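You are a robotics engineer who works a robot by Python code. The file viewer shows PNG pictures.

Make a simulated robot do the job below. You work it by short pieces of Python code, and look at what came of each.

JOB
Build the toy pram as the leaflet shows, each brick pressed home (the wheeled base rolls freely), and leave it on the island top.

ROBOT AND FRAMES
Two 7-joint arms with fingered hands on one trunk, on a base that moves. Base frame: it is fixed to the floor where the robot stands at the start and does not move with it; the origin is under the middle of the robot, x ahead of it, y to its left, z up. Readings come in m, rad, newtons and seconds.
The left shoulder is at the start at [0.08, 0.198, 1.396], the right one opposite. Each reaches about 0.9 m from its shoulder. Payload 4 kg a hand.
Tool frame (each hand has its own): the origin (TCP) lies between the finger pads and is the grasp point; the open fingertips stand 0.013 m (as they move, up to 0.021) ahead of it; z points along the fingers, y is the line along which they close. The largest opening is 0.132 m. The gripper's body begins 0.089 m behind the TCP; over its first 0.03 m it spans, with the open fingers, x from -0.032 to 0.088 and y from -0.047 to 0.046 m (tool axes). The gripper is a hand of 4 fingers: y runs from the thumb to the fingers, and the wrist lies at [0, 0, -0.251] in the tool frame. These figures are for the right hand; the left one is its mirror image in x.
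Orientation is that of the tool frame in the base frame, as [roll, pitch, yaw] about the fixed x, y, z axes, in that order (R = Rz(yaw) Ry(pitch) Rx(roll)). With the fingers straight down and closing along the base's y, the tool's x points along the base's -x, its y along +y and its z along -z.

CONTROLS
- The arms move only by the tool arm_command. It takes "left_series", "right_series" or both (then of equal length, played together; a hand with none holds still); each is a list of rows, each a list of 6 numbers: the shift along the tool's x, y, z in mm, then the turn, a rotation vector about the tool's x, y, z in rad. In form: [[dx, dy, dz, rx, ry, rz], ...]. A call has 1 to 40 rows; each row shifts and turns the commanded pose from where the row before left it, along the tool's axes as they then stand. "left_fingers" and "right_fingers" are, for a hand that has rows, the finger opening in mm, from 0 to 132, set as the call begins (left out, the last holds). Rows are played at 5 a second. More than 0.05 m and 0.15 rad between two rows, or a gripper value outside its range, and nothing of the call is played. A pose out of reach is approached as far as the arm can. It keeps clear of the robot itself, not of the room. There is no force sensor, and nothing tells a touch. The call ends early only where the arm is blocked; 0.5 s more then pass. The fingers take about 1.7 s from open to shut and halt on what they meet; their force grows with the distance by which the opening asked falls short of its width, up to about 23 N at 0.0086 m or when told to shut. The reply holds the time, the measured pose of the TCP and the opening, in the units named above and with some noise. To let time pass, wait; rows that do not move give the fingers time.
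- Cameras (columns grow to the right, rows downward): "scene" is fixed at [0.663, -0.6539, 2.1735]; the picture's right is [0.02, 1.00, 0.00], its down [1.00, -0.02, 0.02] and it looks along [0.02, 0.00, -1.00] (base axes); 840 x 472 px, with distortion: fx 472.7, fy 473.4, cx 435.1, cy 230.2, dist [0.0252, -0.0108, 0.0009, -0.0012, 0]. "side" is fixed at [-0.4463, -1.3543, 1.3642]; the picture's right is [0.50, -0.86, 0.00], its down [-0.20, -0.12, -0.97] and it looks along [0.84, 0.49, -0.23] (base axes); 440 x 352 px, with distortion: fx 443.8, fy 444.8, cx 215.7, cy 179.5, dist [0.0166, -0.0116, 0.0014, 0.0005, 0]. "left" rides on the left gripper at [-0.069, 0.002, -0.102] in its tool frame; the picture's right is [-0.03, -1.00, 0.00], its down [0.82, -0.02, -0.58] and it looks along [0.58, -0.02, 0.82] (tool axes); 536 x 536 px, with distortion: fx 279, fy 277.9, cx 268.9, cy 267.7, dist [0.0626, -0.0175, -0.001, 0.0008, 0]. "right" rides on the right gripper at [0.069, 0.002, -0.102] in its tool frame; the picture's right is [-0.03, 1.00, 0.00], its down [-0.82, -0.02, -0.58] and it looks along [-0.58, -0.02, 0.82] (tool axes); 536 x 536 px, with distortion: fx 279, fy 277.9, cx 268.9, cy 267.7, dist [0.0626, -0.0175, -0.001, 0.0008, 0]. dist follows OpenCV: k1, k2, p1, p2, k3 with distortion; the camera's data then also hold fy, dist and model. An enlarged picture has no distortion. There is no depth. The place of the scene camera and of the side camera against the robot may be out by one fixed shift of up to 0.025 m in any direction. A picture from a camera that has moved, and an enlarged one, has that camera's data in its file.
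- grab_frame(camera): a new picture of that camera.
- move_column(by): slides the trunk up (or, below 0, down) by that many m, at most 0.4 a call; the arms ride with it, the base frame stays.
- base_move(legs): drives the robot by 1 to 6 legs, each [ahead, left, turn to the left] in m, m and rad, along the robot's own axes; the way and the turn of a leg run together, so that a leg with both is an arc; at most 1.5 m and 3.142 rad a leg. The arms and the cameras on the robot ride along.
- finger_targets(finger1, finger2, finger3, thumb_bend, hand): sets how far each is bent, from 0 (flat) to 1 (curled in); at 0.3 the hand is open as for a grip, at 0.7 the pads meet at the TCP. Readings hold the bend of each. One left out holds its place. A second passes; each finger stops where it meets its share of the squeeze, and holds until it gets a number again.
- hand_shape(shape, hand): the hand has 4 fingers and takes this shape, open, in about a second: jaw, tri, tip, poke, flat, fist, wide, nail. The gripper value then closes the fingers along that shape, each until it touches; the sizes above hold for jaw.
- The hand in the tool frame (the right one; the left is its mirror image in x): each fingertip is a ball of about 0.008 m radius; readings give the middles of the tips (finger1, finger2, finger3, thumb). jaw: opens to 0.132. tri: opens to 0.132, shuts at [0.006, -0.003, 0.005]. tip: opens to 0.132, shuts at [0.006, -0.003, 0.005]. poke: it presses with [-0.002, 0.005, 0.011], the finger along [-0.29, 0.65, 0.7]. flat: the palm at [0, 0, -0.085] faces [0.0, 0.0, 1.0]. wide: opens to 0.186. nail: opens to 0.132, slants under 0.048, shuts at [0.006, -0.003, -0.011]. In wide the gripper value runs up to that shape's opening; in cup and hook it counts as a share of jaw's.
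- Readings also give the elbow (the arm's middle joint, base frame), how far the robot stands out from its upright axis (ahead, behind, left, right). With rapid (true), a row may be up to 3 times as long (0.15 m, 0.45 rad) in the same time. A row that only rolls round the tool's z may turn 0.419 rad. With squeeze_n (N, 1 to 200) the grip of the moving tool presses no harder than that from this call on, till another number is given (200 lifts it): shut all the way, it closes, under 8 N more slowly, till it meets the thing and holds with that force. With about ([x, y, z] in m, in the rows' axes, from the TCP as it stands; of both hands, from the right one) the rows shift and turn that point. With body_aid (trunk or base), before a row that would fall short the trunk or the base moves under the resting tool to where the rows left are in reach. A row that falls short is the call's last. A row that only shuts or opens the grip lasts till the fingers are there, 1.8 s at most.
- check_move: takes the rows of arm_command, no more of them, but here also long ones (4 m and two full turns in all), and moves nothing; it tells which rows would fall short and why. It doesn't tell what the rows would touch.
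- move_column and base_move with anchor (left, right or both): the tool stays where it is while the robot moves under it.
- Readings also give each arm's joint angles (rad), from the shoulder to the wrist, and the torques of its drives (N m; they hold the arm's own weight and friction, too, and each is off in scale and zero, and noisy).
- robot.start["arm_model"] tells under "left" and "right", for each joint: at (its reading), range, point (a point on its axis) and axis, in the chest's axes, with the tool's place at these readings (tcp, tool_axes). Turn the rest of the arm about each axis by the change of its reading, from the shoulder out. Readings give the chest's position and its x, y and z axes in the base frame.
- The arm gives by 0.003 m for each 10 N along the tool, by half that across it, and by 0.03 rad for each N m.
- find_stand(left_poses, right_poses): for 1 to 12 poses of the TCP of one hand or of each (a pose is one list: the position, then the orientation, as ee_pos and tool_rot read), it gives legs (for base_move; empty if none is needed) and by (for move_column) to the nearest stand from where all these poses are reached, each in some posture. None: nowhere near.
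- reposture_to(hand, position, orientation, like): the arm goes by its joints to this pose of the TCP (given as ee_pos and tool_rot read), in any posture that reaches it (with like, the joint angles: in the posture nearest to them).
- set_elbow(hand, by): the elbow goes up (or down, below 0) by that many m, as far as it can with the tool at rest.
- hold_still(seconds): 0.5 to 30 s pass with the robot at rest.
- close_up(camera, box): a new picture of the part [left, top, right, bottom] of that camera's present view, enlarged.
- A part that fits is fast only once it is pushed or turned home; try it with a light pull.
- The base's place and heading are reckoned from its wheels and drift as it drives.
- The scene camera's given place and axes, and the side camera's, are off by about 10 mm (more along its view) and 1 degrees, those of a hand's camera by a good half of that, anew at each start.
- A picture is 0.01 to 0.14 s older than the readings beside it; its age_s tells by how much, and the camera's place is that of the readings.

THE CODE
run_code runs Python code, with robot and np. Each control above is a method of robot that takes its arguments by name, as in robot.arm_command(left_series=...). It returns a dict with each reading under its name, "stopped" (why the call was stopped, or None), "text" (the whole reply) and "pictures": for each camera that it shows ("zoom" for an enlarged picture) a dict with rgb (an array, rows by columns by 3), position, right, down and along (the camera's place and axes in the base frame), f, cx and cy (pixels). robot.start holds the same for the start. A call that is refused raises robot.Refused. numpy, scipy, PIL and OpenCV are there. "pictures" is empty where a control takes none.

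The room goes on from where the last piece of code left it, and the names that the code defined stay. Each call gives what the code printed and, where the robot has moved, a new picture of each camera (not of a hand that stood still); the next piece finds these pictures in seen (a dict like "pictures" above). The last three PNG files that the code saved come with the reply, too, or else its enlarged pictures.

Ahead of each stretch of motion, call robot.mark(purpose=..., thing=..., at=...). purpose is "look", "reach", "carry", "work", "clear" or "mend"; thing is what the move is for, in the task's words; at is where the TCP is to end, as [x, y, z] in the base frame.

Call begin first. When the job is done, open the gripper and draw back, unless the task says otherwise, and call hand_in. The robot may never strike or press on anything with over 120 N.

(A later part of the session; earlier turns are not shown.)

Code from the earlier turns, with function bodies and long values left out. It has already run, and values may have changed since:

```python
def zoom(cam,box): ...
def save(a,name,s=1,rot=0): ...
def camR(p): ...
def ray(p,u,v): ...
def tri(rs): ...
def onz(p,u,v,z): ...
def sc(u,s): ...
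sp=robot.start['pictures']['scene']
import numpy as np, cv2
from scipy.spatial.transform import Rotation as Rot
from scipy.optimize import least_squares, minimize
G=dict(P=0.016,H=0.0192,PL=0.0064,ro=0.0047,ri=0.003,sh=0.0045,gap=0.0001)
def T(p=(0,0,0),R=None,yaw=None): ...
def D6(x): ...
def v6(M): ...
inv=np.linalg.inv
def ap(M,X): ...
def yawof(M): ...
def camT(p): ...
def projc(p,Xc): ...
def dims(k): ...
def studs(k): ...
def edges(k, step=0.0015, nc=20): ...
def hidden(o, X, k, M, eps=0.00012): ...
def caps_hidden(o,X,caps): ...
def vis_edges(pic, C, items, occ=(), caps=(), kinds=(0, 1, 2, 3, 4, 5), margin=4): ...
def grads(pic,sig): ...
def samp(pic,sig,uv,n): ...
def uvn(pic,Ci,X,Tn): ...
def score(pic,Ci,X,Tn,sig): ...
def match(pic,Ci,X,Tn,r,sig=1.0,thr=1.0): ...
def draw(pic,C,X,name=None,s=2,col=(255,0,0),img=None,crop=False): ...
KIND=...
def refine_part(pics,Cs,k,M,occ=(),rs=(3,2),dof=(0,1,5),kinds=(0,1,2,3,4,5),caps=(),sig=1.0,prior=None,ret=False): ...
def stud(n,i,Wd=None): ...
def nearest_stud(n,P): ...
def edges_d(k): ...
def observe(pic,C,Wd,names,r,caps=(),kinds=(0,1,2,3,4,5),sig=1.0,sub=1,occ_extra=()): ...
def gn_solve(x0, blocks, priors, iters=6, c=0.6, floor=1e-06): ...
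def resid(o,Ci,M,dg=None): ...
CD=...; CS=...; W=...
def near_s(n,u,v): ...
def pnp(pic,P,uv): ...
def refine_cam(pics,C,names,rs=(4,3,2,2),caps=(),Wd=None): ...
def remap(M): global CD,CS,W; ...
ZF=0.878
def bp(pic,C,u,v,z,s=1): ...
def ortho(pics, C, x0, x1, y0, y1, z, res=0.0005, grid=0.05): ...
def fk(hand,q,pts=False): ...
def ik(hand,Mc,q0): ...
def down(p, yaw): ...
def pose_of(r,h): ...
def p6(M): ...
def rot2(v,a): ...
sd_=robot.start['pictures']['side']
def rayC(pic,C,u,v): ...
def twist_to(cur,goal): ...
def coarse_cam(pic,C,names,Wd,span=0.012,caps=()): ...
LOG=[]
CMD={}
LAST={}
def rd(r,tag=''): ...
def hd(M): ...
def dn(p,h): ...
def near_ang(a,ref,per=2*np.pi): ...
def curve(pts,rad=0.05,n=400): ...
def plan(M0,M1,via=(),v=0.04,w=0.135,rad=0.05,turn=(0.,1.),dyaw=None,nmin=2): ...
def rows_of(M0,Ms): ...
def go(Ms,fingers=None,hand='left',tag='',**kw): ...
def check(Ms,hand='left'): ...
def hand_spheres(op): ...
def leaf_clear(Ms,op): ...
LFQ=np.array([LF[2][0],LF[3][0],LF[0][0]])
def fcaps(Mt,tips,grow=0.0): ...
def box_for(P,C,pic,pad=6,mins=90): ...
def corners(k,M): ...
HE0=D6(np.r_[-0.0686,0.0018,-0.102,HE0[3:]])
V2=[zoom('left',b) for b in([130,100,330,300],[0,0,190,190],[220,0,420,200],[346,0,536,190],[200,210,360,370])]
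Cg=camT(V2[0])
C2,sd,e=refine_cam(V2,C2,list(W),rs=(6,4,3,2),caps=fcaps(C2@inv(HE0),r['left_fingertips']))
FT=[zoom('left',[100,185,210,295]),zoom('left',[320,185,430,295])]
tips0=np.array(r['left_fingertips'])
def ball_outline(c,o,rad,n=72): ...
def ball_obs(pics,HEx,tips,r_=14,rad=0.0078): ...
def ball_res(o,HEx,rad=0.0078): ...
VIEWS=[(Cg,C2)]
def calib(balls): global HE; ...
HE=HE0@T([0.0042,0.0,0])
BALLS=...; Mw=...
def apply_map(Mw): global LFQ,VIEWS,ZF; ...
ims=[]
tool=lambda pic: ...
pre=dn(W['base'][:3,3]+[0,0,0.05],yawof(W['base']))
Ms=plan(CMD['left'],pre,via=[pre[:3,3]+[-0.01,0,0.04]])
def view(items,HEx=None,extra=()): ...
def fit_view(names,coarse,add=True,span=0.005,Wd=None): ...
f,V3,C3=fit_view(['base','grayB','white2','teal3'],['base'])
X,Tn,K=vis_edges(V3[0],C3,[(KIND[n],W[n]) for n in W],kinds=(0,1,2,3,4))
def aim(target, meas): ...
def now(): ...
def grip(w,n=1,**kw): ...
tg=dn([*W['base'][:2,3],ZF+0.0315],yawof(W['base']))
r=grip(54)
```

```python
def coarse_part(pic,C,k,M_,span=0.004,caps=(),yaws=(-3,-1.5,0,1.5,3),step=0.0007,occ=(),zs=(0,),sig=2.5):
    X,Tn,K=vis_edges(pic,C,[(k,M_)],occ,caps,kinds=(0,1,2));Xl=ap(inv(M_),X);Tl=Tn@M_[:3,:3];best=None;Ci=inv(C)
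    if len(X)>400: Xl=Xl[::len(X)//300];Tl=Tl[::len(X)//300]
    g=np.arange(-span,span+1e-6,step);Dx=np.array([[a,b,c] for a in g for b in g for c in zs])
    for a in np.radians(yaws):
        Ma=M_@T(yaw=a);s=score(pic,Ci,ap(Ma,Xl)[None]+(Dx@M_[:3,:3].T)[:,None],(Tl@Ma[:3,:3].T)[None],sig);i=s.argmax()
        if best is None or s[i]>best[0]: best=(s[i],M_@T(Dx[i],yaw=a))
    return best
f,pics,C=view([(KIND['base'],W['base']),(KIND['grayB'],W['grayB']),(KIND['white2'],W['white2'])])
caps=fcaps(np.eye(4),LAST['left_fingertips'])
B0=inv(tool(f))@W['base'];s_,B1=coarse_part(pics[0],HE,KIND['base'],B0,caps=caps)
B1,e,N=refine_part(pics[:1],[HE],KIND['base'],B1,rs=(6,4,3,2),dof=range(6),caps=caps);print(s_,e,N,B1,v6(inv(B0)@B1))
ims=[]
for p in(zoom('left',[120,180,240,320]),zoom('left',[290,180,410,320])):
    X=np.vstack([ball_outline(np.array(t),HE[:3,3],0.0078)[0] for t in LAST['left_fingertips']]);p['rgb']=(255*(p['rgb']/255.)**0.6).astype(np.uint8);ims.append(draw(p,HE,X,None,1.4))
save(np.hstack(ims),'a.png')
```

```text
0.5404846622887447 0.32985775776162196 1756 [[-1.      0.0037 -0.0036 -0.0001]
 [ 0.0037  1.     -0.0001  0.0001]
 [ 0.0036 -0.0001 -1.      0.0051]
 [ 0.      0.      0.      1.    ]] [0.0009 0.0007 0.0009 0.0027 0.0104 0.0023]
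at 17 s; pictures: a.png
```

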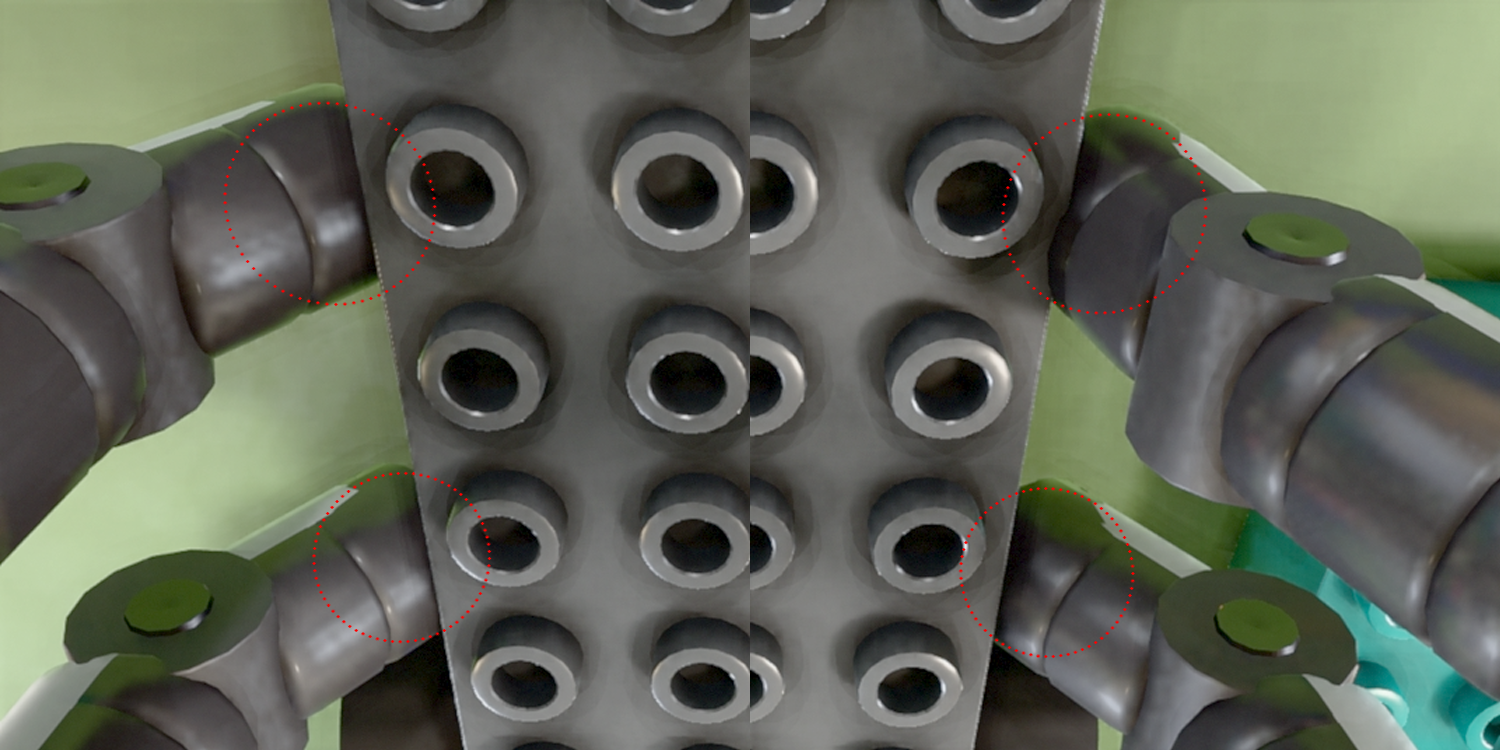

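```python
Wt={n:W[n] for n in W if n!='base'}
pics2=pics[1:]+[zoom('left',[125,300,225,400]),zoom('left',[376,0,536,160]),zoom('left',[190,400,360,536])]
b=coarse_cam(pics2[0],C,['grayB'],Wt,span=0.004,caps=fcaps(tool(f),LAST['left_fingertips']))
Cw,sd,e=refine_cam(pics2,b[1],['grayB','white2','slope','bluearch','teal4','yellow'],rs=(10,6,4,2),caps=fcaps(b[1]@inv(HE),LAST['left_fingertips']),Wd=Wt)
print(e,sd,'vs given',v6(inv(tool(f))@Cw@inv(HE)),'vs target',v6(inv(tg)@Cw@inv(HE)),'base moved',v6(inv(W['base'])@Cw@inv(HE)@B1))
print(np.round(LFQ,3))
SITE=np.array([0.684,-0.728]);ZI=ZF-0.003
p0=CMD['left'][:3,3];off=CMD['left'][:3,3]-tg[:3,3]
end=dn([*(SITE+off[:2]),p0[2]-0.003+0.015],np.radians(88.5))
Ms=plan(CMD['left'],end,via=[p0+[0,0,0.06],[0.72,-0.55,p0[2]+0.06],[*end[:2,3],p0[2]+0.05]],rad=0.07);print(len(Ms),leaf_clear(Ms,0.064),check(Ms))
print(np.round([m[:3,3] for m in Ms],3))
```

```text
0.6088740033249751 [0.0001 0.     0.0001 0.0002 0.0004 0.0003] vs given [ 0.0003 -0.001  -0.0002  0.0012 -0.002   0.0006] vs target [-0.0006 -0.0003 -0.0002 -0.0014  0.0048  0.002 ] base moved [ 0.0007 -0.0003  0.0012  0.0015  0.0084  0.0017]
[[ 0.784 -0.649  0.884]
 [ 0.69  -1.059  0.877]
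 [ 0.929 -0.682  1.144]]
17 0.04045009545526307 every row is in reach
left fingertips at the last pose, as now bent (base frame): [[0.648, -0.71, 0.922], [0.647, -0.746, 0.922], [0.721, -0.748, 0.922], [0.722, -0.712, 0.922]]
[[ 0.951 -0.307  0.923]
 [ 0.95  -0.309  0.947]
 [ 0.93  -0.33   0.971]
 [ 0.903 -0.358  0.975]
 [ 0.875 -0.387  0.975]
 [ 0.848 -0.415  0.975]
 [ 0.821 -0.444  0.975]
 [ 0.794 -0.472  0.975]
 [ 0.767 -0.501  0.975]
 [ 0.742 -0.532  0.975]
 [ 0.723 -0.566  0.974]
 [ 0.71  -0.603  0.972]
 [ 0.702 -0.642  0.97 ]
 [ 0.694 -0.68   0.967]
 [ 0.687 -0.717  0.955]
 [ 0.685 -0.727  0.935]
 [ 0.685 -0.727  0.927]]
at 17 s; pictures: scene, side, 091_zoom.png, 092_zoom.png, 093_zoom.png
```

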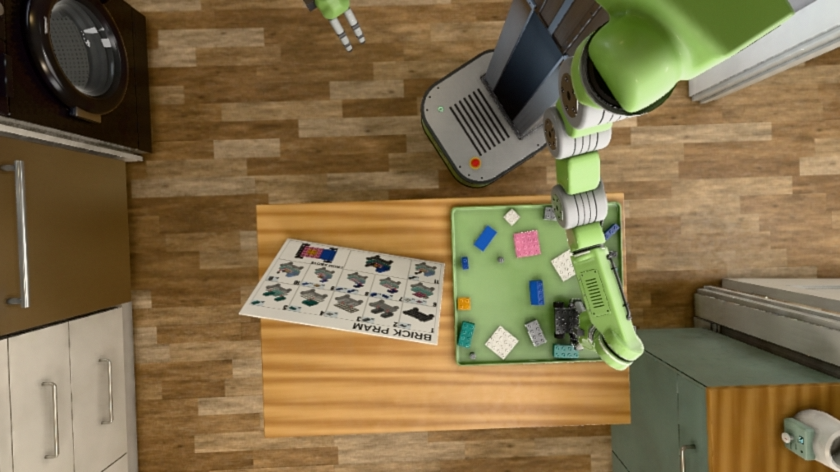

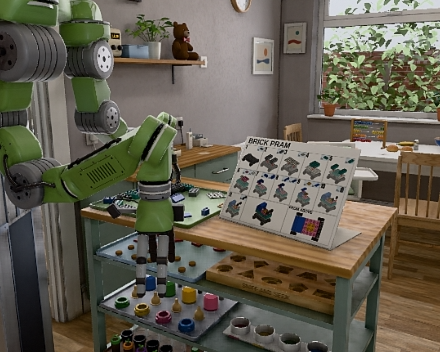

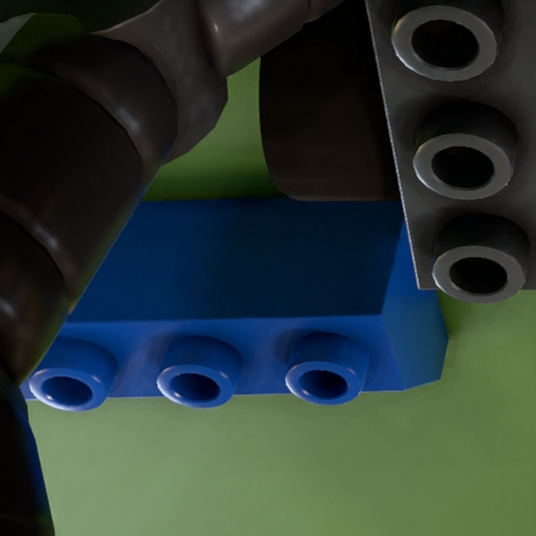

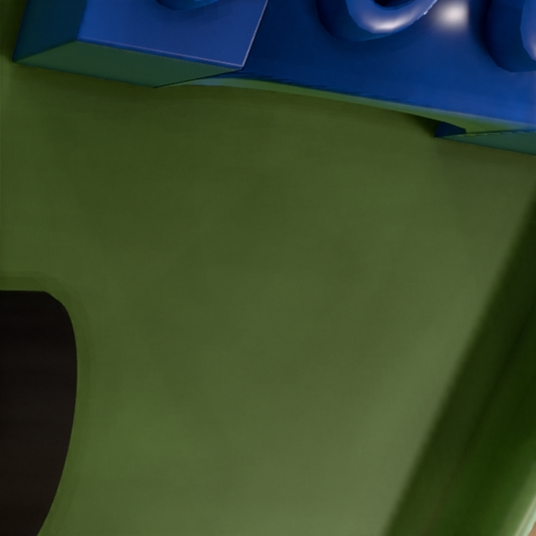

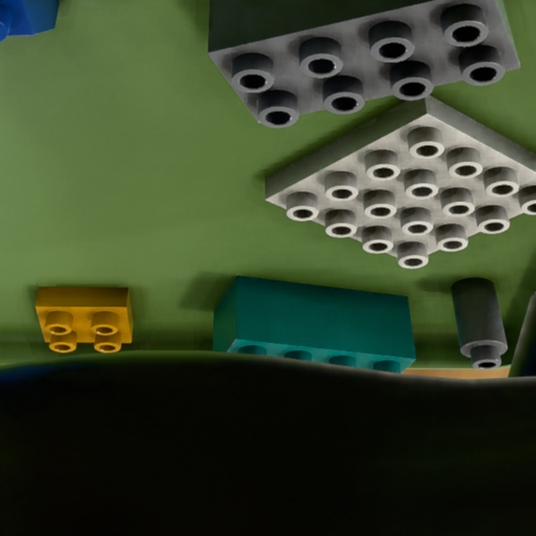

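```python
robot.mark(purpose='carry',thing='wheeled base',at=[float(SITE[0]),float(SITE[1]),0.910])
e2=end.copy();e2[2,3]=p0[2]-0.0045
Ms2=Ms[:-1]+[end@T([0,0,0.002]),end@T([0,0,0.010]),end@T([0,0,0.0145]),e2]
r=go(Ms2,tag='carry base')
f,pics,C=view([(KIND['base'],now()@B1)])
B2,e,N=refine_part(pics[:1],[HE],KIND['base'],B1,rs=(6,4,3,2),dof=range(6),caps=caps);print(e,N,v6(inv(B1)@B2))
print(v6(inv(CMD['left'])@tool(f)),r['left_joint angles'],r['left_joint torques'],r['left_fingertips'])
Bw=tool(f)@B2;print(Bw,Bw[2,3]-0.0254-ZF)
P_=corners(KIND['base'],Bw);a=zoom('side',box_for(P_,CD,sd_,pad=10));save(a['rgb'],'a.png',2)
```

```text
carry base rows 20 t 22.1 err mm [-1.5 -2.4 -0.4] open 58.3 stopped None
0.26393118522802295 1736 [-0.0001 -0.0001 -0.0004 -0.0017 -0.0025 -0.0003]
[ 0.0015  0.0008  0.0004  0.002   0.0008 -0.001 ] [0.045, -0.134, 0.616, 1.379, 2.26, 2.356, 0.106] [0.3, 11.23, 12.24, 9.32, 0.27, -0.02, 0.2] [[-0.0176, 0.0365, 0.0048], [0.0182, 0.0363, 0.005], [0.018, -0.0374, 0.0043], [-0.0179, -0.0365, 0.0055]]
[[ 0.0218 -0.9998 -0.0036  0.6844]
 [ 0.9998  0.0218  0.0019 -0.728 ]
 [-0.0019 -0.0036  1.      0.905 ]
 [ 0.      0.      0.      1.    ]] -0.003977420818785826
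at 22 s; pictures: scene, left, side, a.png
```

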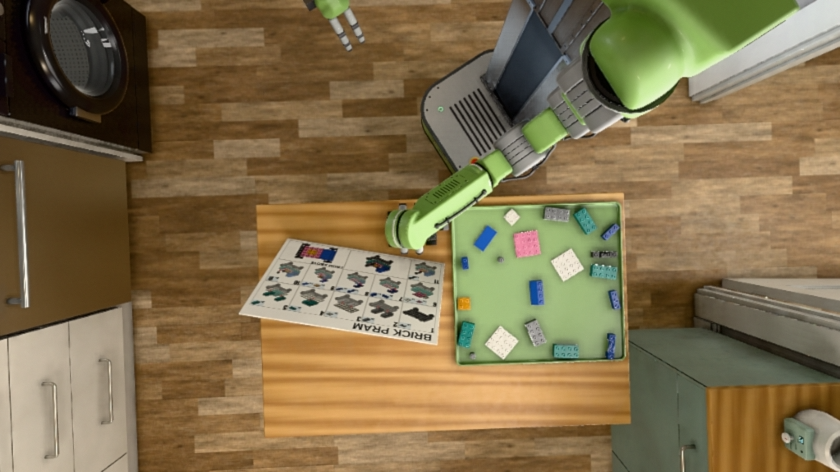

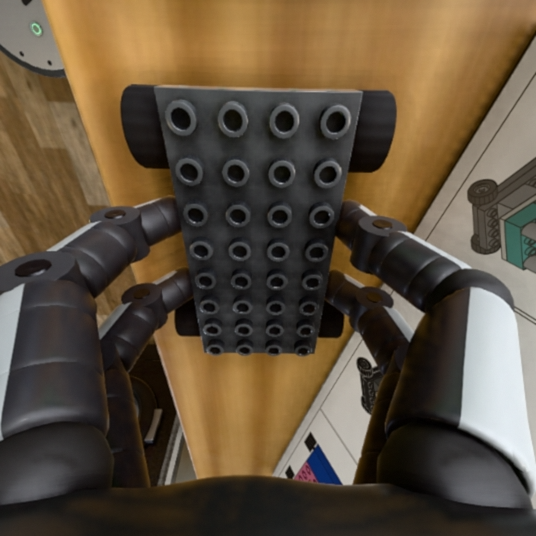

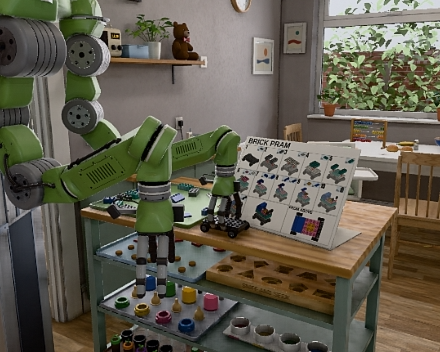

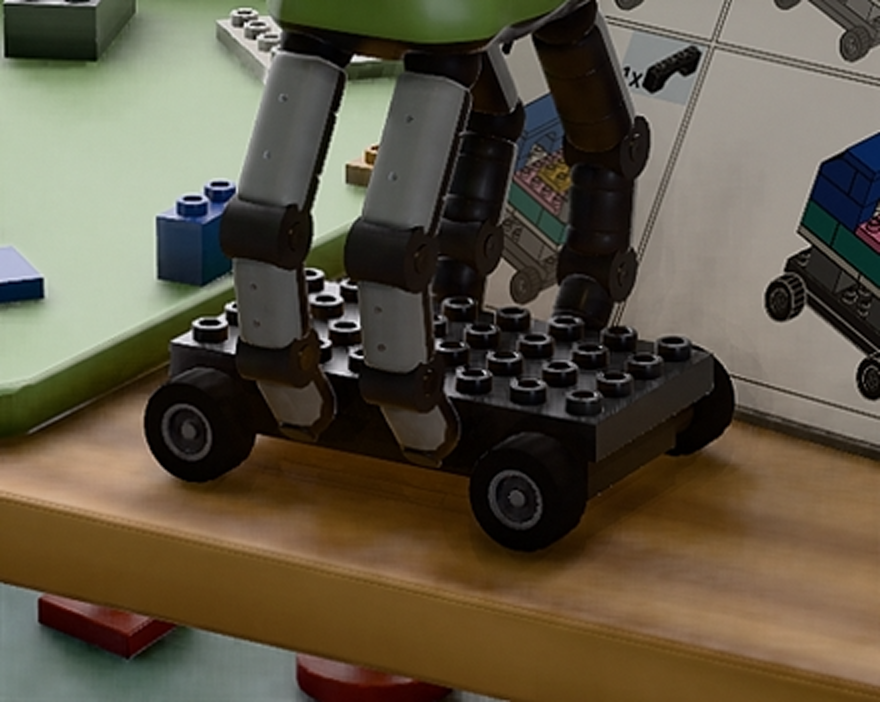

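```python
def travel(end,up=0.03,ztop=None,v=0.042,pre=(),safe=True,**kw):
    M0=CMD['left'] if not len(pre) else pre[-1];a=M0[:3,3];b=end[:3,3]
    zt=ztop if ztop is not None else max(a[2]+up,b[2]+0.012)
    via=[[a[0],a[1],zt]]
    far=a if a[1]>b[1] else b;site=b if a[1]>b[1] else a
    if site[1]<-0.64 and far[0]>0.76:
        s=(0.78-site[0])/(far[0]-site[0]);y=site[1]+s*(far[1]-site[1])
        if y<-0.575: via.append([0.765,-0.575,zt])
    via.append([b[0],b[1],zt])
    return list(pre)+plan(M0,end,via,v=v,rad=kw.pop('rad',0.06),turn=kw.pop('turn',(0.06,0.95)),**kw)
OFF=np.array([0.0008,0.0015,0.0])   # commanded minus true, learnt at the stops
def cm(Mx):
    Mx=Mx.copy();Mx[:3,3]+=OFF;return Mx
W['base']=Bw.copy()
robot.mark(purpose='clear',thing='wheeled base',at=[0.684,-0.728,0.96])
r=grip(76)
pre=dn([*W['grayB'][:2,3],ZF+0.055],near_ang(yawof(W['grayB']),0.4,np.pi))
Ms=travel(cm(pre),ztop=0.975);print(len(Ms),leaf_clear(Ms,0.076))
robot.mark(purpose='reach',thing='grey 2x4 brick',at=[*map(float,W['grayB'][:2,3]),ZF+0.02])
r=go(Ms,tag='pre grayB')
f,V4,C4=fit_view(['grayB','white2','slope','teal3'],['grayB'],Wd={n:W[n] for n in W if n!='base'})
print('cmd->true',(C4@inv(HE))[:3,3]-CMD['left'][:3,3],v6(inv(CMD['left'])@C4@inv(HE))[3:],r['left_joint angles'])
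ps=zoom('scene',box_for(corners(KIND['base'],W['base']),CS,sp,pad=14));pd=zoom('side',box_for(corners(KIND['base'],W['base']),CD,sd_,pad=10))
s_,Bs=coarse_part(ps,CS,KIND['base'],T([*Bw[:2,3],ZF-0.003+0.0254],yaw=yawof(Bw)),span=0.006)
Bs,e,N=refine_part([ps,pd],[CS,CD],KIND['base'],Bs,rs=(4,3,2),dof=(0,1,2,5),kinds=(0,1,2,3));print(s_,e,Bs[:3,3],np.degrees(yawof(Bs)))
X,Tn,K=vis_edges(ps,CS,[(KIND['base'],Bs)],kinds=(0,2));draw(ps,CS,X,'a.png',1.2);
```

```text
grip 76 rows 1 t 23.2 err mm [-1.1 -2.2 -0.9] open 74.9 stopped None
14 0.03145187333154118
pre grayB rows 14 t 26.5 err mm [-2.6 -3.  -0.4] open 75.1 stopped None
coarse 0.63 [0. 0. 0.] fit 0.42 sd [0.0001 0.0001 0.     0.0007 0.0005 0.0003] tool err [-0.0013  0.     -0.0014 -0.0013  0.0008  0.001 ]
cmd->true [-0.0005 -0.0006 -0.    ] [-0.0007  0.0034 -0.001 ] [1.012, 0.204, 0.808, 0.703, 2.41, 2.129, -1.895]
0.6140478109795028 0.2652854425899912 [ 0.6849 -0.7286  0.9041] 88.72279885917317
at 26 s; pictures: scene, left, side, a.png
```

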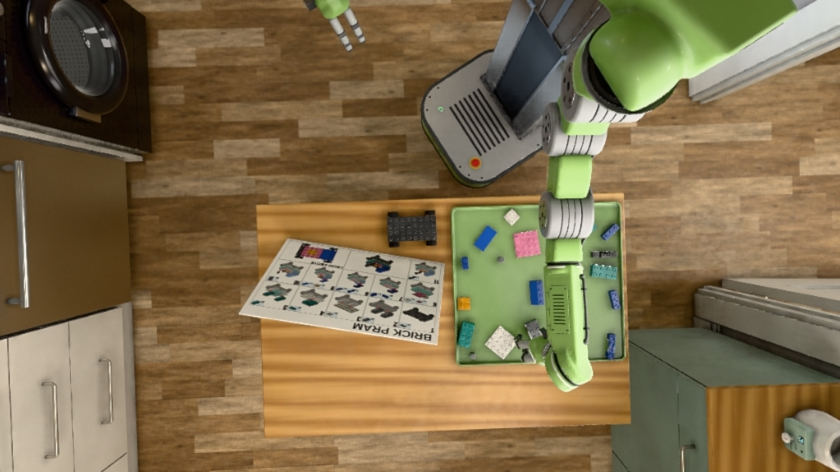

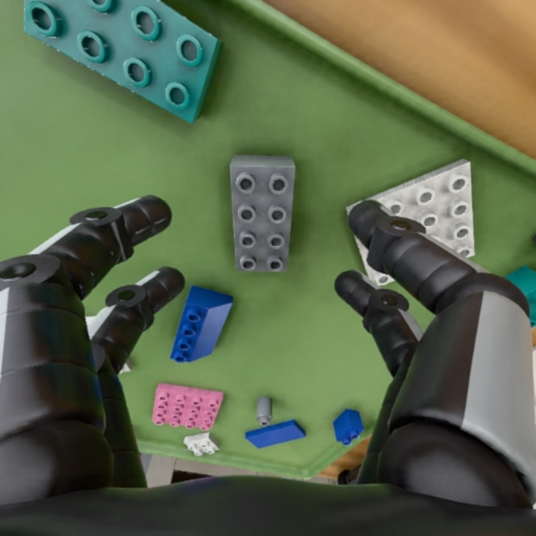

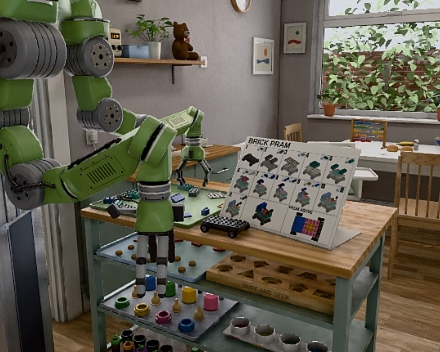

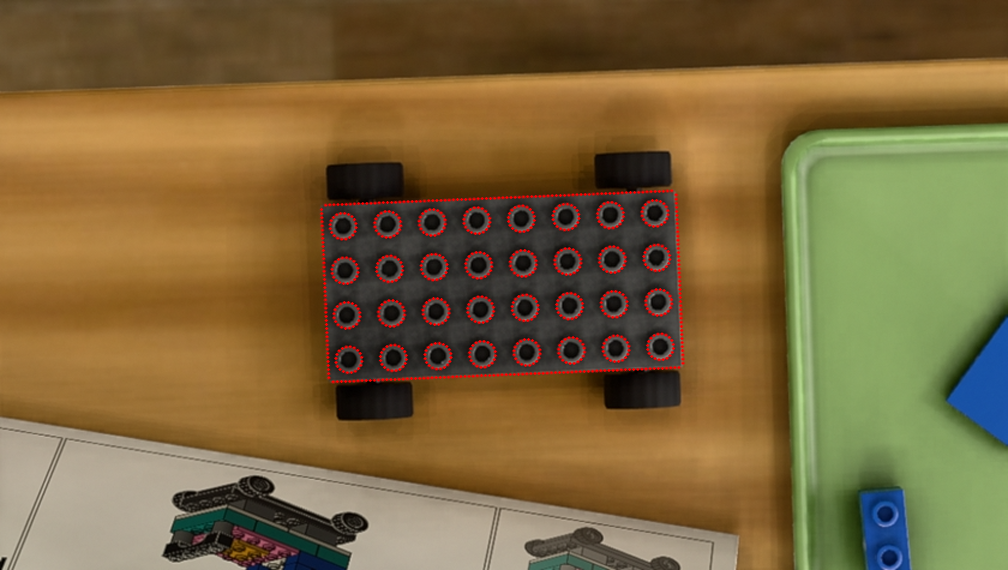

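```python
Hh_=0.0192;PL_=0.0064;z0=G['PL']
def tp(i,j,z,yaw=0): return T([(i-3.5)*0.016,(j-1.5)*0.016,z],yaw=np.radians(yaw))
L1=z0;L2=L1+Hh_;L3=L2+PL_;L4=L3+Hh_;L5=L4+Hh_;L6=L5+Hh_
TG=dict(base=np.eye(4),grayB=tp(1.5,1.5,L1,90),grayA=tp(5.5,1.5,L1,90))
BUILT=['base'];PR=Bs.copy();TRAY={n:W[n] for n in W if n!='base'}
def pram_items(P_=None): 
    P_=PR if P_ is None else P_
    return [(KIND[n],P_@TG[n]) for n in BUILT]
TT=C4@inv(HE)
tg=dn([*TRAY['grayB'][:2,3],ZF+0.0205],near_ang(yawof(TRAY['grayB']),0.4,np.pi))
r=go(plan(CMD['left'],aim(tg,TT),v=0.016),fingers=44,tag='down')
r=grip(22);print(r['left_fingertips'],r['left_bend'])
def held(n,guess,span=0.004,yaws=(-4,-2,0,2,4),show=None):
    f=robot.grab_frame(camera='left')['pictures']['left'];p=zoom('left',box_for(corners(KIND[n],guess),HE,f,pad=14));caps=fcaps(np.eye(4),LAST['left_fingertips'],-0.001)
    s_,B=coarse_part(p,HE,KIND[n],guess,span,caps,yaws,zs=(-0.002,0,0.002))
    B,e,N=refine_part([p],[HE],KIND[n],B,rs=(10,6,4,3,2),dof=range(6) if KIND[n][0]!='round' else range(5),caps=caps)
    print('held',n,'score %.2f fit %.2f N %d'%(s_,e,N),'pos',np.round(B[:3,3]*1000,1),'vs guess',np.round(v6(inv(guess)@B)*1000,1))
    if show:
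        X,Tn,K=vis_edges(p,HE,[(KIND[n],B)],caps=caps);draw(p,HE,X,show,1.5)
    return B,p
HB_,p=held('grayB',inv(tg)@TRAY['grayB'],show='a.png')
```

```text
down rows 4 t 28.3 err mm [-1.4 -3.   0.2] open 43.4 stopped None
grip 22 rows 1 t 30.4 err mm [-1.5 -2.7  1.4] open 22.9 stopped None
[[-0.018, 0.0186, 0.0044], [0.0175, 0.0199, 0.0048], [0.0187, -0.0196, 0.0052], [-0.0185, -0.0195, 0.0045]] [0.63, 0.63, 0.64, 0.63]
held grayB score 0.63 fit 0.34 N 497 pos [ 1.2  0.2 22.6] vs guess [-1.2  0.2 -2.1  1.4 11.5 -4.4]
at 30 s; pictures: scene, left, side, a.png
```

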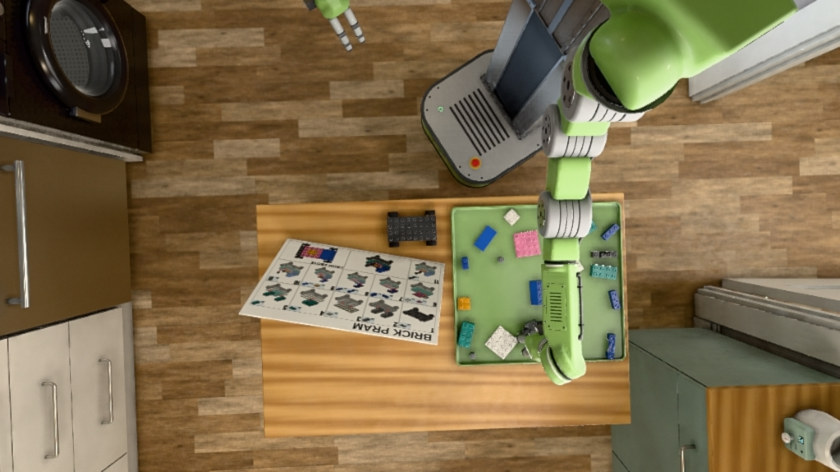

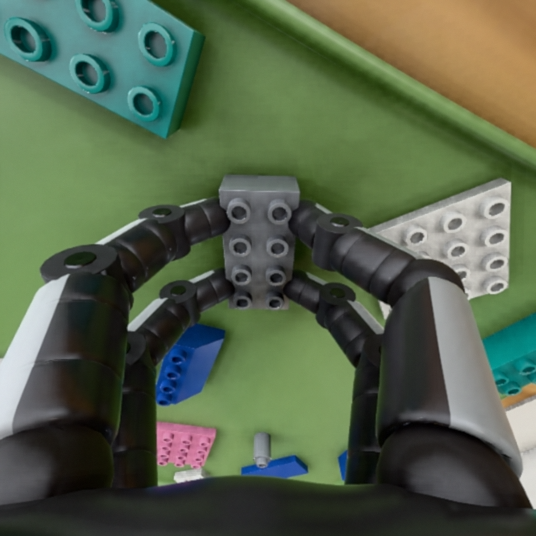

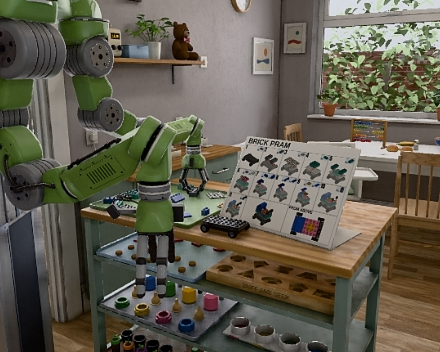

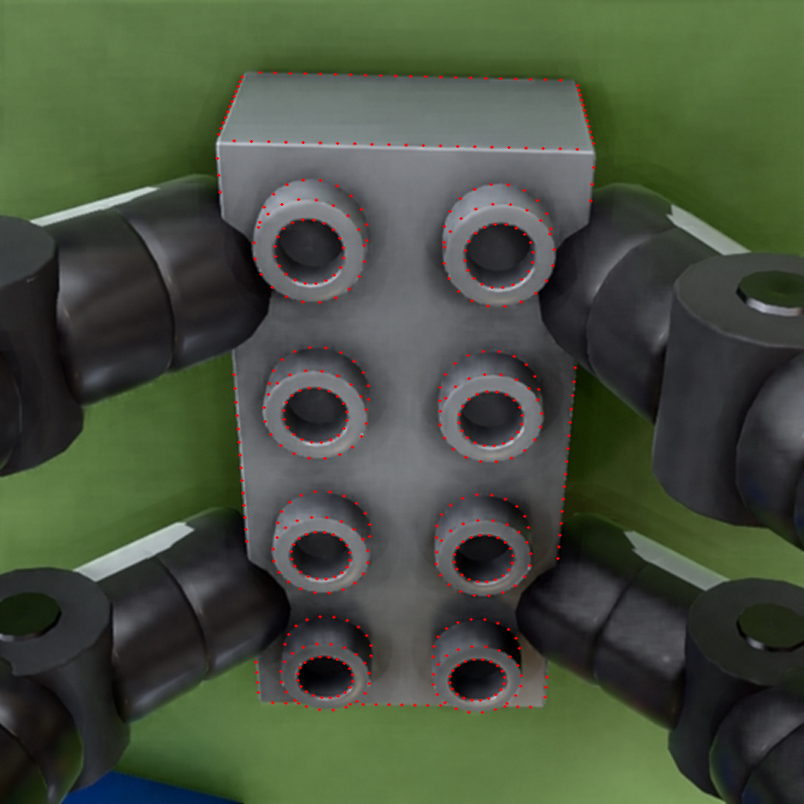

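```python
robot.mark(purpose='carry',thing='grey 2x4 brick',at=[0.684,-0.76,0.935])
print(r['left_joint torques'],LOG[-2][1]['left_joint torques'])
r=go(plan(CMD['left'],T([0,0,0.012])@CMD['left'],v=0.012),tag='lift')
print(r['left_fingertips'],r['left_joint torques'])
HB2,p=held('grayB',HB_,show='a.png')
```

```text
[0.48, 13.37, 11.04, 7.24, -0.01, -0.4, 0.28] [-0.27, 15.62, 14.42, 9.54, 0.24, -0.2, 0.32]
lift rows 2 t 32.0 err mm [-1.7 -2.3  1. ] open 22.1 stopped None
[[-0.018, 0.0186, 0.0044], [0.0176, 0.0193, 0.0051], [0.0187, -0.0196, 0.0052], [-0.0185, -0.0195, 0.0045]] [-0.06, 16.31, 13.39, 8.6, 0.29, -0.33, 0.34]
held grayB score 0.59 fit 0.34 N 487 pos [ 0.8 -0.1 22.5] vs guess [  0.4  -0.2   0.1  -4.  -20.3   5. ]
at 32 s; pictures: scene, left, side, a.png
```

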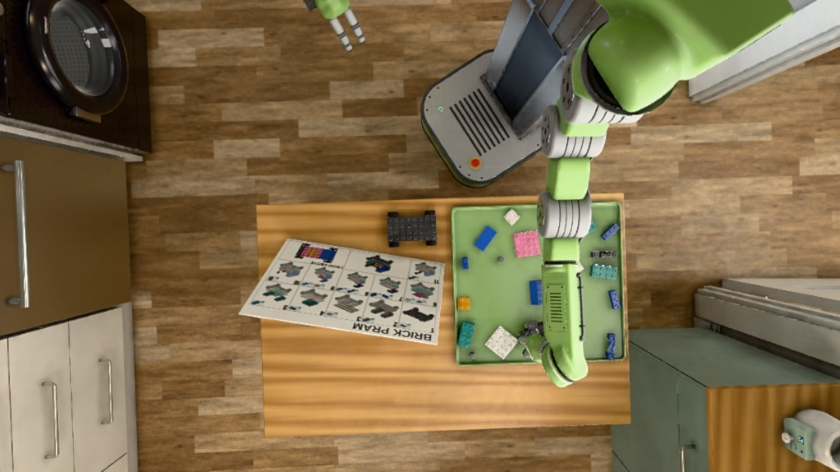

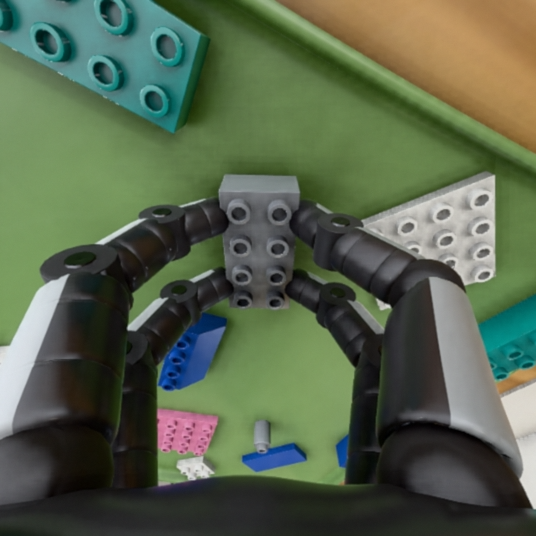

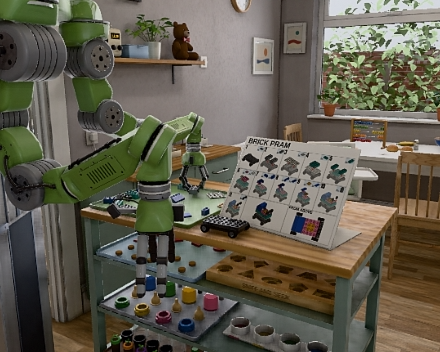

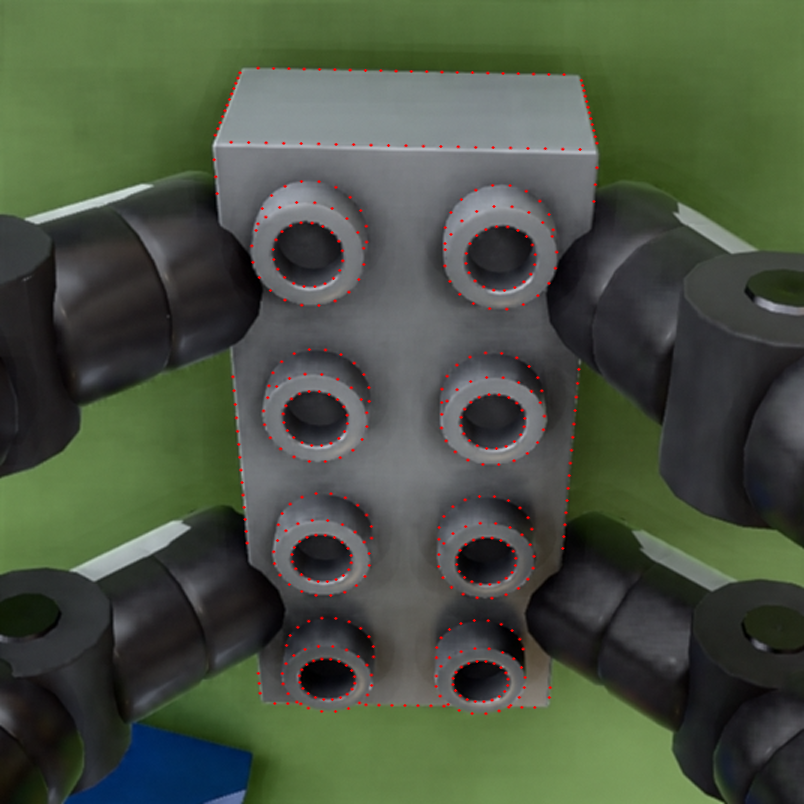

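```python
def sym_target(n,B,heading,P_=None):
    P_=PR if P_ is None else P_;k=KIND[n];best=None
    for a in ([0] if k[0]=='slope' else np.arange(0,360,90) if k[1]==k[2] else [0,180]):
        Tg=TG[n]@T(yaw=np.radians(a));d=abs(near_ang(hd(P_@Tg@inv(B))-np.radians(heading),0))
        if best is None or d<best[0]: best=(d,Tg)
    TG[n]=best[1];return best[0]
def fit_pram(pics,C,P_,caps=(),occ=(),rs=(8,5,3,2),dof=range(6),names=None,coarse=0.004,sub=1):
    names=names or BUILT;Wd={n:P_@TG[n] for n in BUILT};dof=list(dof)
    if coarse:
        X,Tn,K=vis_edges(pics[0],C,[(KIND[n],Wd[n]) for n in BUILT],occ,caps,kinds=(0,1,2));st=max(1,len(X)//400);Xl=ap(inv(P_),X[::st]);Tl=Tn[::st]@P_[:3,:3];best=None
        g=np.arange(-coarse,coarse+1e-6,0.0006);Dx=np.array([[a,b,0] for a in g for b in g])
        for a in np.radians([-1.4,-.7,0,.7,1.4]):
            Ma=P_@T(yaw=a);s=score(pics[0],inv(C),ap(Ma,Xl)[None]+(Dx@P_[:3,:3].T)[:,None],(Tl@Ma[:3,:3].T)[None],2.5);i=s.argmax()
            if best is None or s[i]>best[0]: best=(s[i],P_@T(Dx[i],yaw=a))
        P_=best[1]
    def ex(x): y=np.zeros(6);y[dof]=x;return D6(y)
    for r_ in rs:
        Wd={n:P_@TG[n] for n in BUILT};obs=[o for p in pics for o in observe(p,C,Wd,names,r_,caps=caps,occ_extra=occ,sub=sub)]
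        x,sd,ar=gn_solve(dict(c=np.zeros(len(dof))),[(['c'],lambda x,o=o:resid(o,inv(C),P_@ex(x['c'])@TG[o['n']]),o['w']*.2) for o in obs],[],4,c=max(.6,r_/4));P_=P_@ex(x['c'])
    ar=np.concatenate(ar);return P_,np.median(abs(ar)),len(ar),sd['c']
def look(n,B,Ptool,show='a.png',span=0.0015,coarse=0.004,brief=False):
    # measure held part n and the pram in the tool frame
    f=robot.grab_frame(camera='left')['pictures']['left'];caps=fcaps(np.eye(4),LAST['left_fingertips'],-0.0005)
    B,p=held(n,B,span=span,yaws=(-2,-1,0,1,2))
    allc=np.vstack([corners(k,M_) for k,M_ in pram_items(Ptool)[-4:]]+[corners(KIND['base'],Ptool)]);allc=allc[ap(inv(HE),allc)[:,2]>0.03]
    q=zoom('left',box_for(allc,HE,f,pad=8))
    Pt,e,N,sd=fit_pram([q,p],HE,Ptool,caps,[(KIND[n],B)],coarse=coarse)
    rel=inv(Pt@TG[n])@B;d=v6(inv(Pt)@B@inv(TG[n])@T(TG[n][:3,3]));d[:3]-=TG[n][:3,3]
    print('pram fit %.2f N %d sd'%(e,N),np.round(sd*1000,2),'| part off (pram axes) mm',np.round(d[:3]*1000,2),'mrad',np.round(d[3:]*1000,1))
    if show:
        X,Tn,K=vis_edges(q,HE,pram_items(Pt),[(KIND[n],B)],caps,kinds=(0,2));img=draw(q,HE,X,None,1.5)
        X,Tn,K=vis_edges(q,HE,[(KIND[n],B)],(),caps,kinds=(0,2,3,4));draw(q,HE,X,show,1.5,(255,255,0),img)
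    return B,Pt,d
def true_tool(): return T(-OFF)@CMD['left']
HB=HB2;print(sym_target('grayB',HB,0))
end=PR@TG['grayB']@T([0,0,0.012])@inv(HB)
Ms=travel(cm(end),ztop=0.972);print(len(Ms),leaf_clear(Ms,0.032),np.degrees(hd(end)))
r=go(Ms,tag='hover grayB')
HB,Pt,d=look('grayB',HB,inv(true_tool())@PR)
print(v6(inv(CMD['left'])@PR@inv(Pt)))
```

```text
0.022868512484832612
15 0.04821803998207458 -1.3102692491231398
hover grayB rows 15 t 35.9 err mm [-0.7 -2.7  0.5] open 21.6 stopped None
held grayB score 0.66 fit 0.35 N 501 pos [ 0.8 -0.1 22.6] vs guess [ 0.  -0.  -0.1  1.7 11.7  6.6]
pram fit 0.35 N 846 sd [0.04 0.06 0.1  3.1  2.1  0.99] | part off (pram axes) mm [-0.51 -0.85 11.53] mrad [ 9.  -3.1 10.4]
[-0.     -0.0021  0.0004 -0.0014 -0.0027 -0.0039]
at 36 s; pictures: scene, left, side, a.png
```

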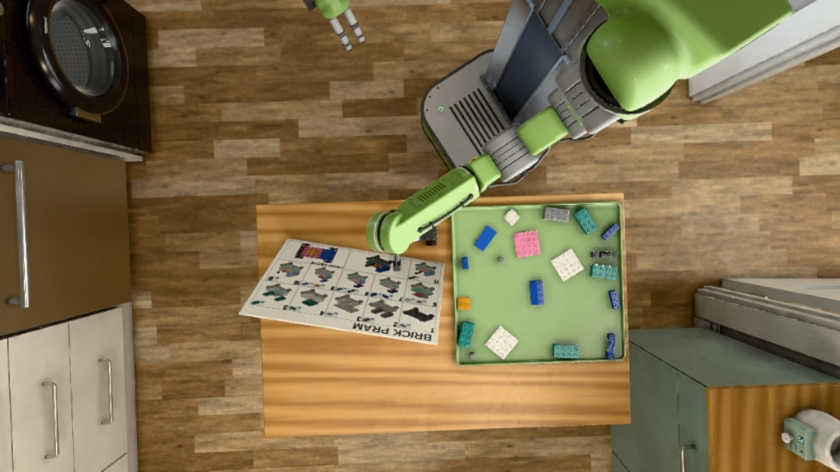

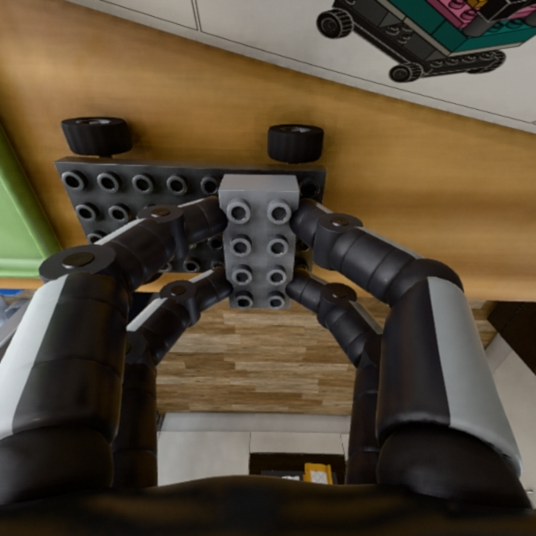

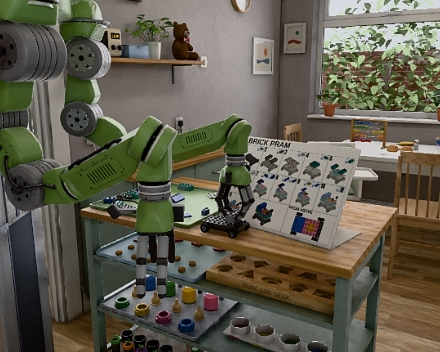

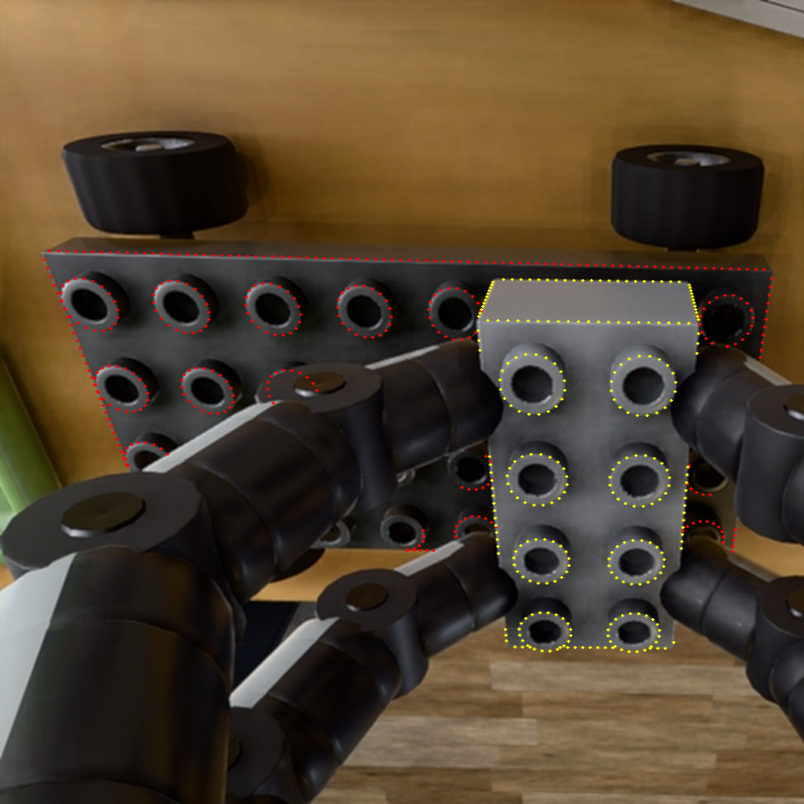

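```python
def home_cmd(n,B,Pt): return CMD['left']@Pt@TG[n]@inv(B)
def up(Mx,z): return T([0,0,z])@Mx
def force(r,r0):
    q=np.array(r['left_joint angles']);J=[]
    E=fk('left',q)
    for i in range(7):
        q2=q.copy();q2[i]+=1e-5;J.append((fk('left',q2)[:3,3]-E[:3,3])/1e-5)
    J=np.array(J);dt=np.array(r['left_joint torques'])-np.array(r0['left_joint torques'])
    return round(float(-(J[1:4,2]@dt[1:4])/(J[1:4,2]@J[1:4,2])),1)
def side_view(name='b.png',s=2,P_=None):
    P_=PR if P_ is None else P_
    pts=np.vstack([corners(KIND['base'],P_@T([0,0,-0.02])),corners(KIND['base'],P_@T([0,0,0.05]))])
    a=zoom('side',box_for(pts,CD,sd_,pad=2));b=(255*(a['rgb']/255.)**0.7).astype(np.uint8)
    if name: save(b,name,s)
    return a
HC=home_cmd('grayB',HB,Pt);r0=dict(r);Pt0=Pt.copy();C0=CMD['left'].copy()
robot.mark(purpose='work',thing='grey 2x4 brick',at=[float(v) for v in HC[:3,3]])
r=go([up(HC,0.008),up(HC,0.005),up(HC,0.003),up(HC,0.0015)],tag='onto studs')
HB,Pt,d=look('grayB',HB,inv(CMD['left'])@C0@Pt0);print('F',force(r,r0));side_view();
```

```text
onto studs rows 4 t 37.0 err mm [-0.2 -1.9  0.2] open 21.2 stopped None
held grayB score 0.69 fit 0.34 N 510 pos [ 0.5 -0.1 20.8] vs guess [ 0.3 -0.1  1.9 -5.2  4.2  0.7]
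pram fit 0.37 N 718 sd [0.05 0.07 0.11 3.64 2.31 1.12] | part off (pram axes) mm [ 0.84 -0.3   4.1 ] mrad [ 5.8 10.1 -5.2]
F 2.8
at 37 s; pictures: scene, left, side, a.png, b.png
```

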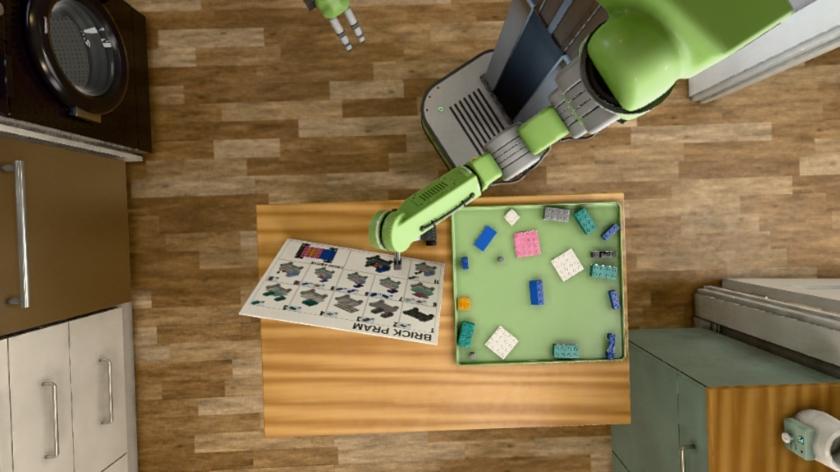

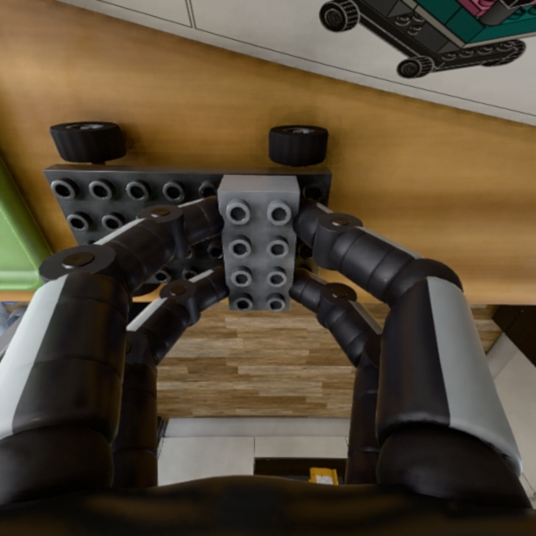

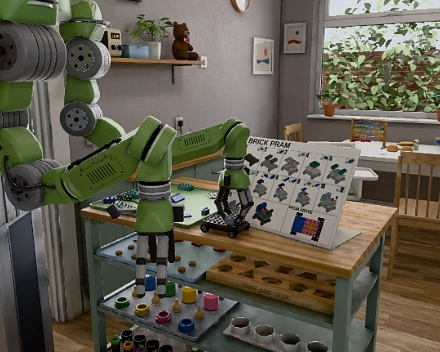

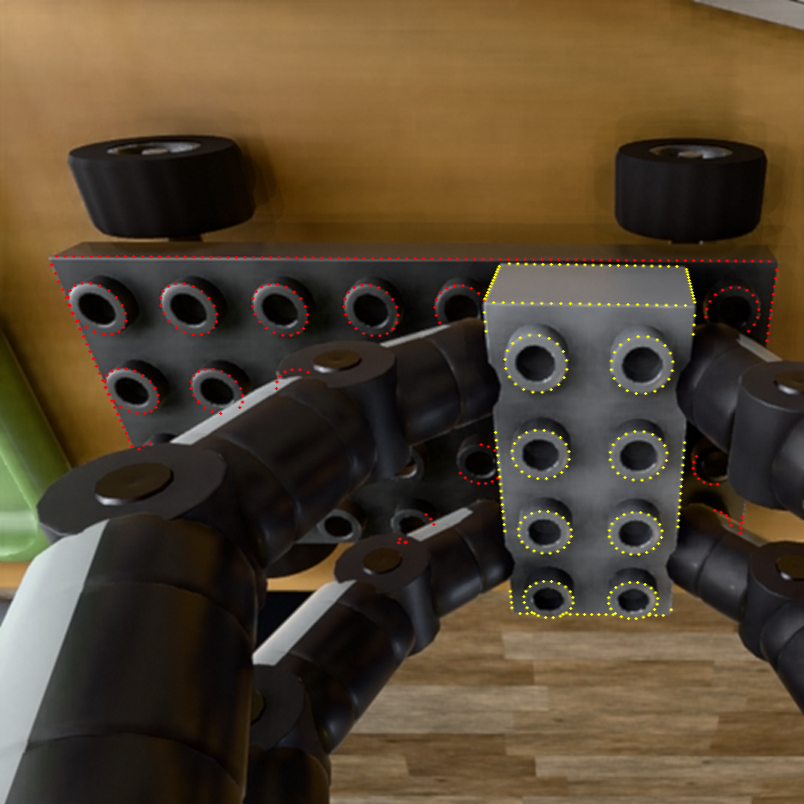

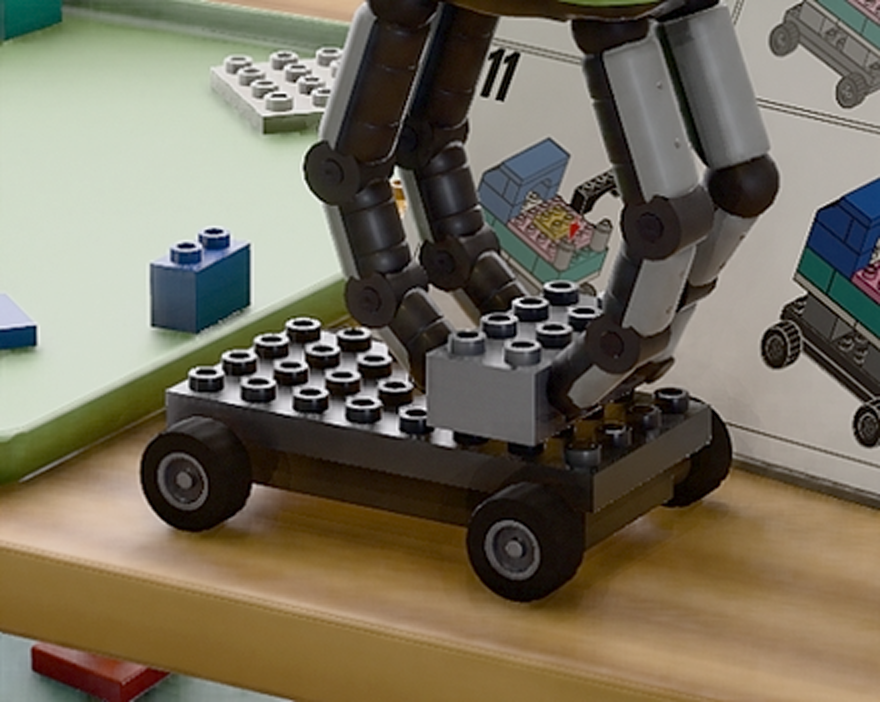

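```python
Cp=CMD['left'].copy()
r=go([up(HC,0.0),up(HC,-0.0015),up(HC,-0.0025)],tag='press')
HB,Pt,d=look('grayB',HB@T([0,0,0.001]),inv(CMD['left'])@Cp@Pt,show=None,span=0.002);print('F',force(r,r0),r['left_fingertips'],'give',(inv(Pt)@np.array([0,0,0,1]))[2]-(inv(C0@Pt0)@CMD['left'])[2,3]);side_view();
```

```text
press rows 3 t 37.8 err mm [-0.3 -2.8  0.4] open 21.2 stopped None
held grayB score 0.67 fit 0.34 N 520 pos [ 0.5 -0.1 17.2] vs guess [-0.1 -0.   2.6 -1.1 -1.   1.4]
pram fit 0.39 N 678 sd [0.05 0.07 0.12 4.2  2.45 1.25] | part off (pram axes) mm [ 0.79 -0.41  4.17] mrad [ 9.1 10.2 -2.6]
F 3.6 [[-0.0182, 0.0199, 0.0058], [0.0178, 0.0204, 0.0056], [0.0177, -0.0193, 0.005], [-0.0183, -0.0187, 0.0059]] give 0.0012249144760387194
at 38 s; pictures: scene, left, side, b.png
```

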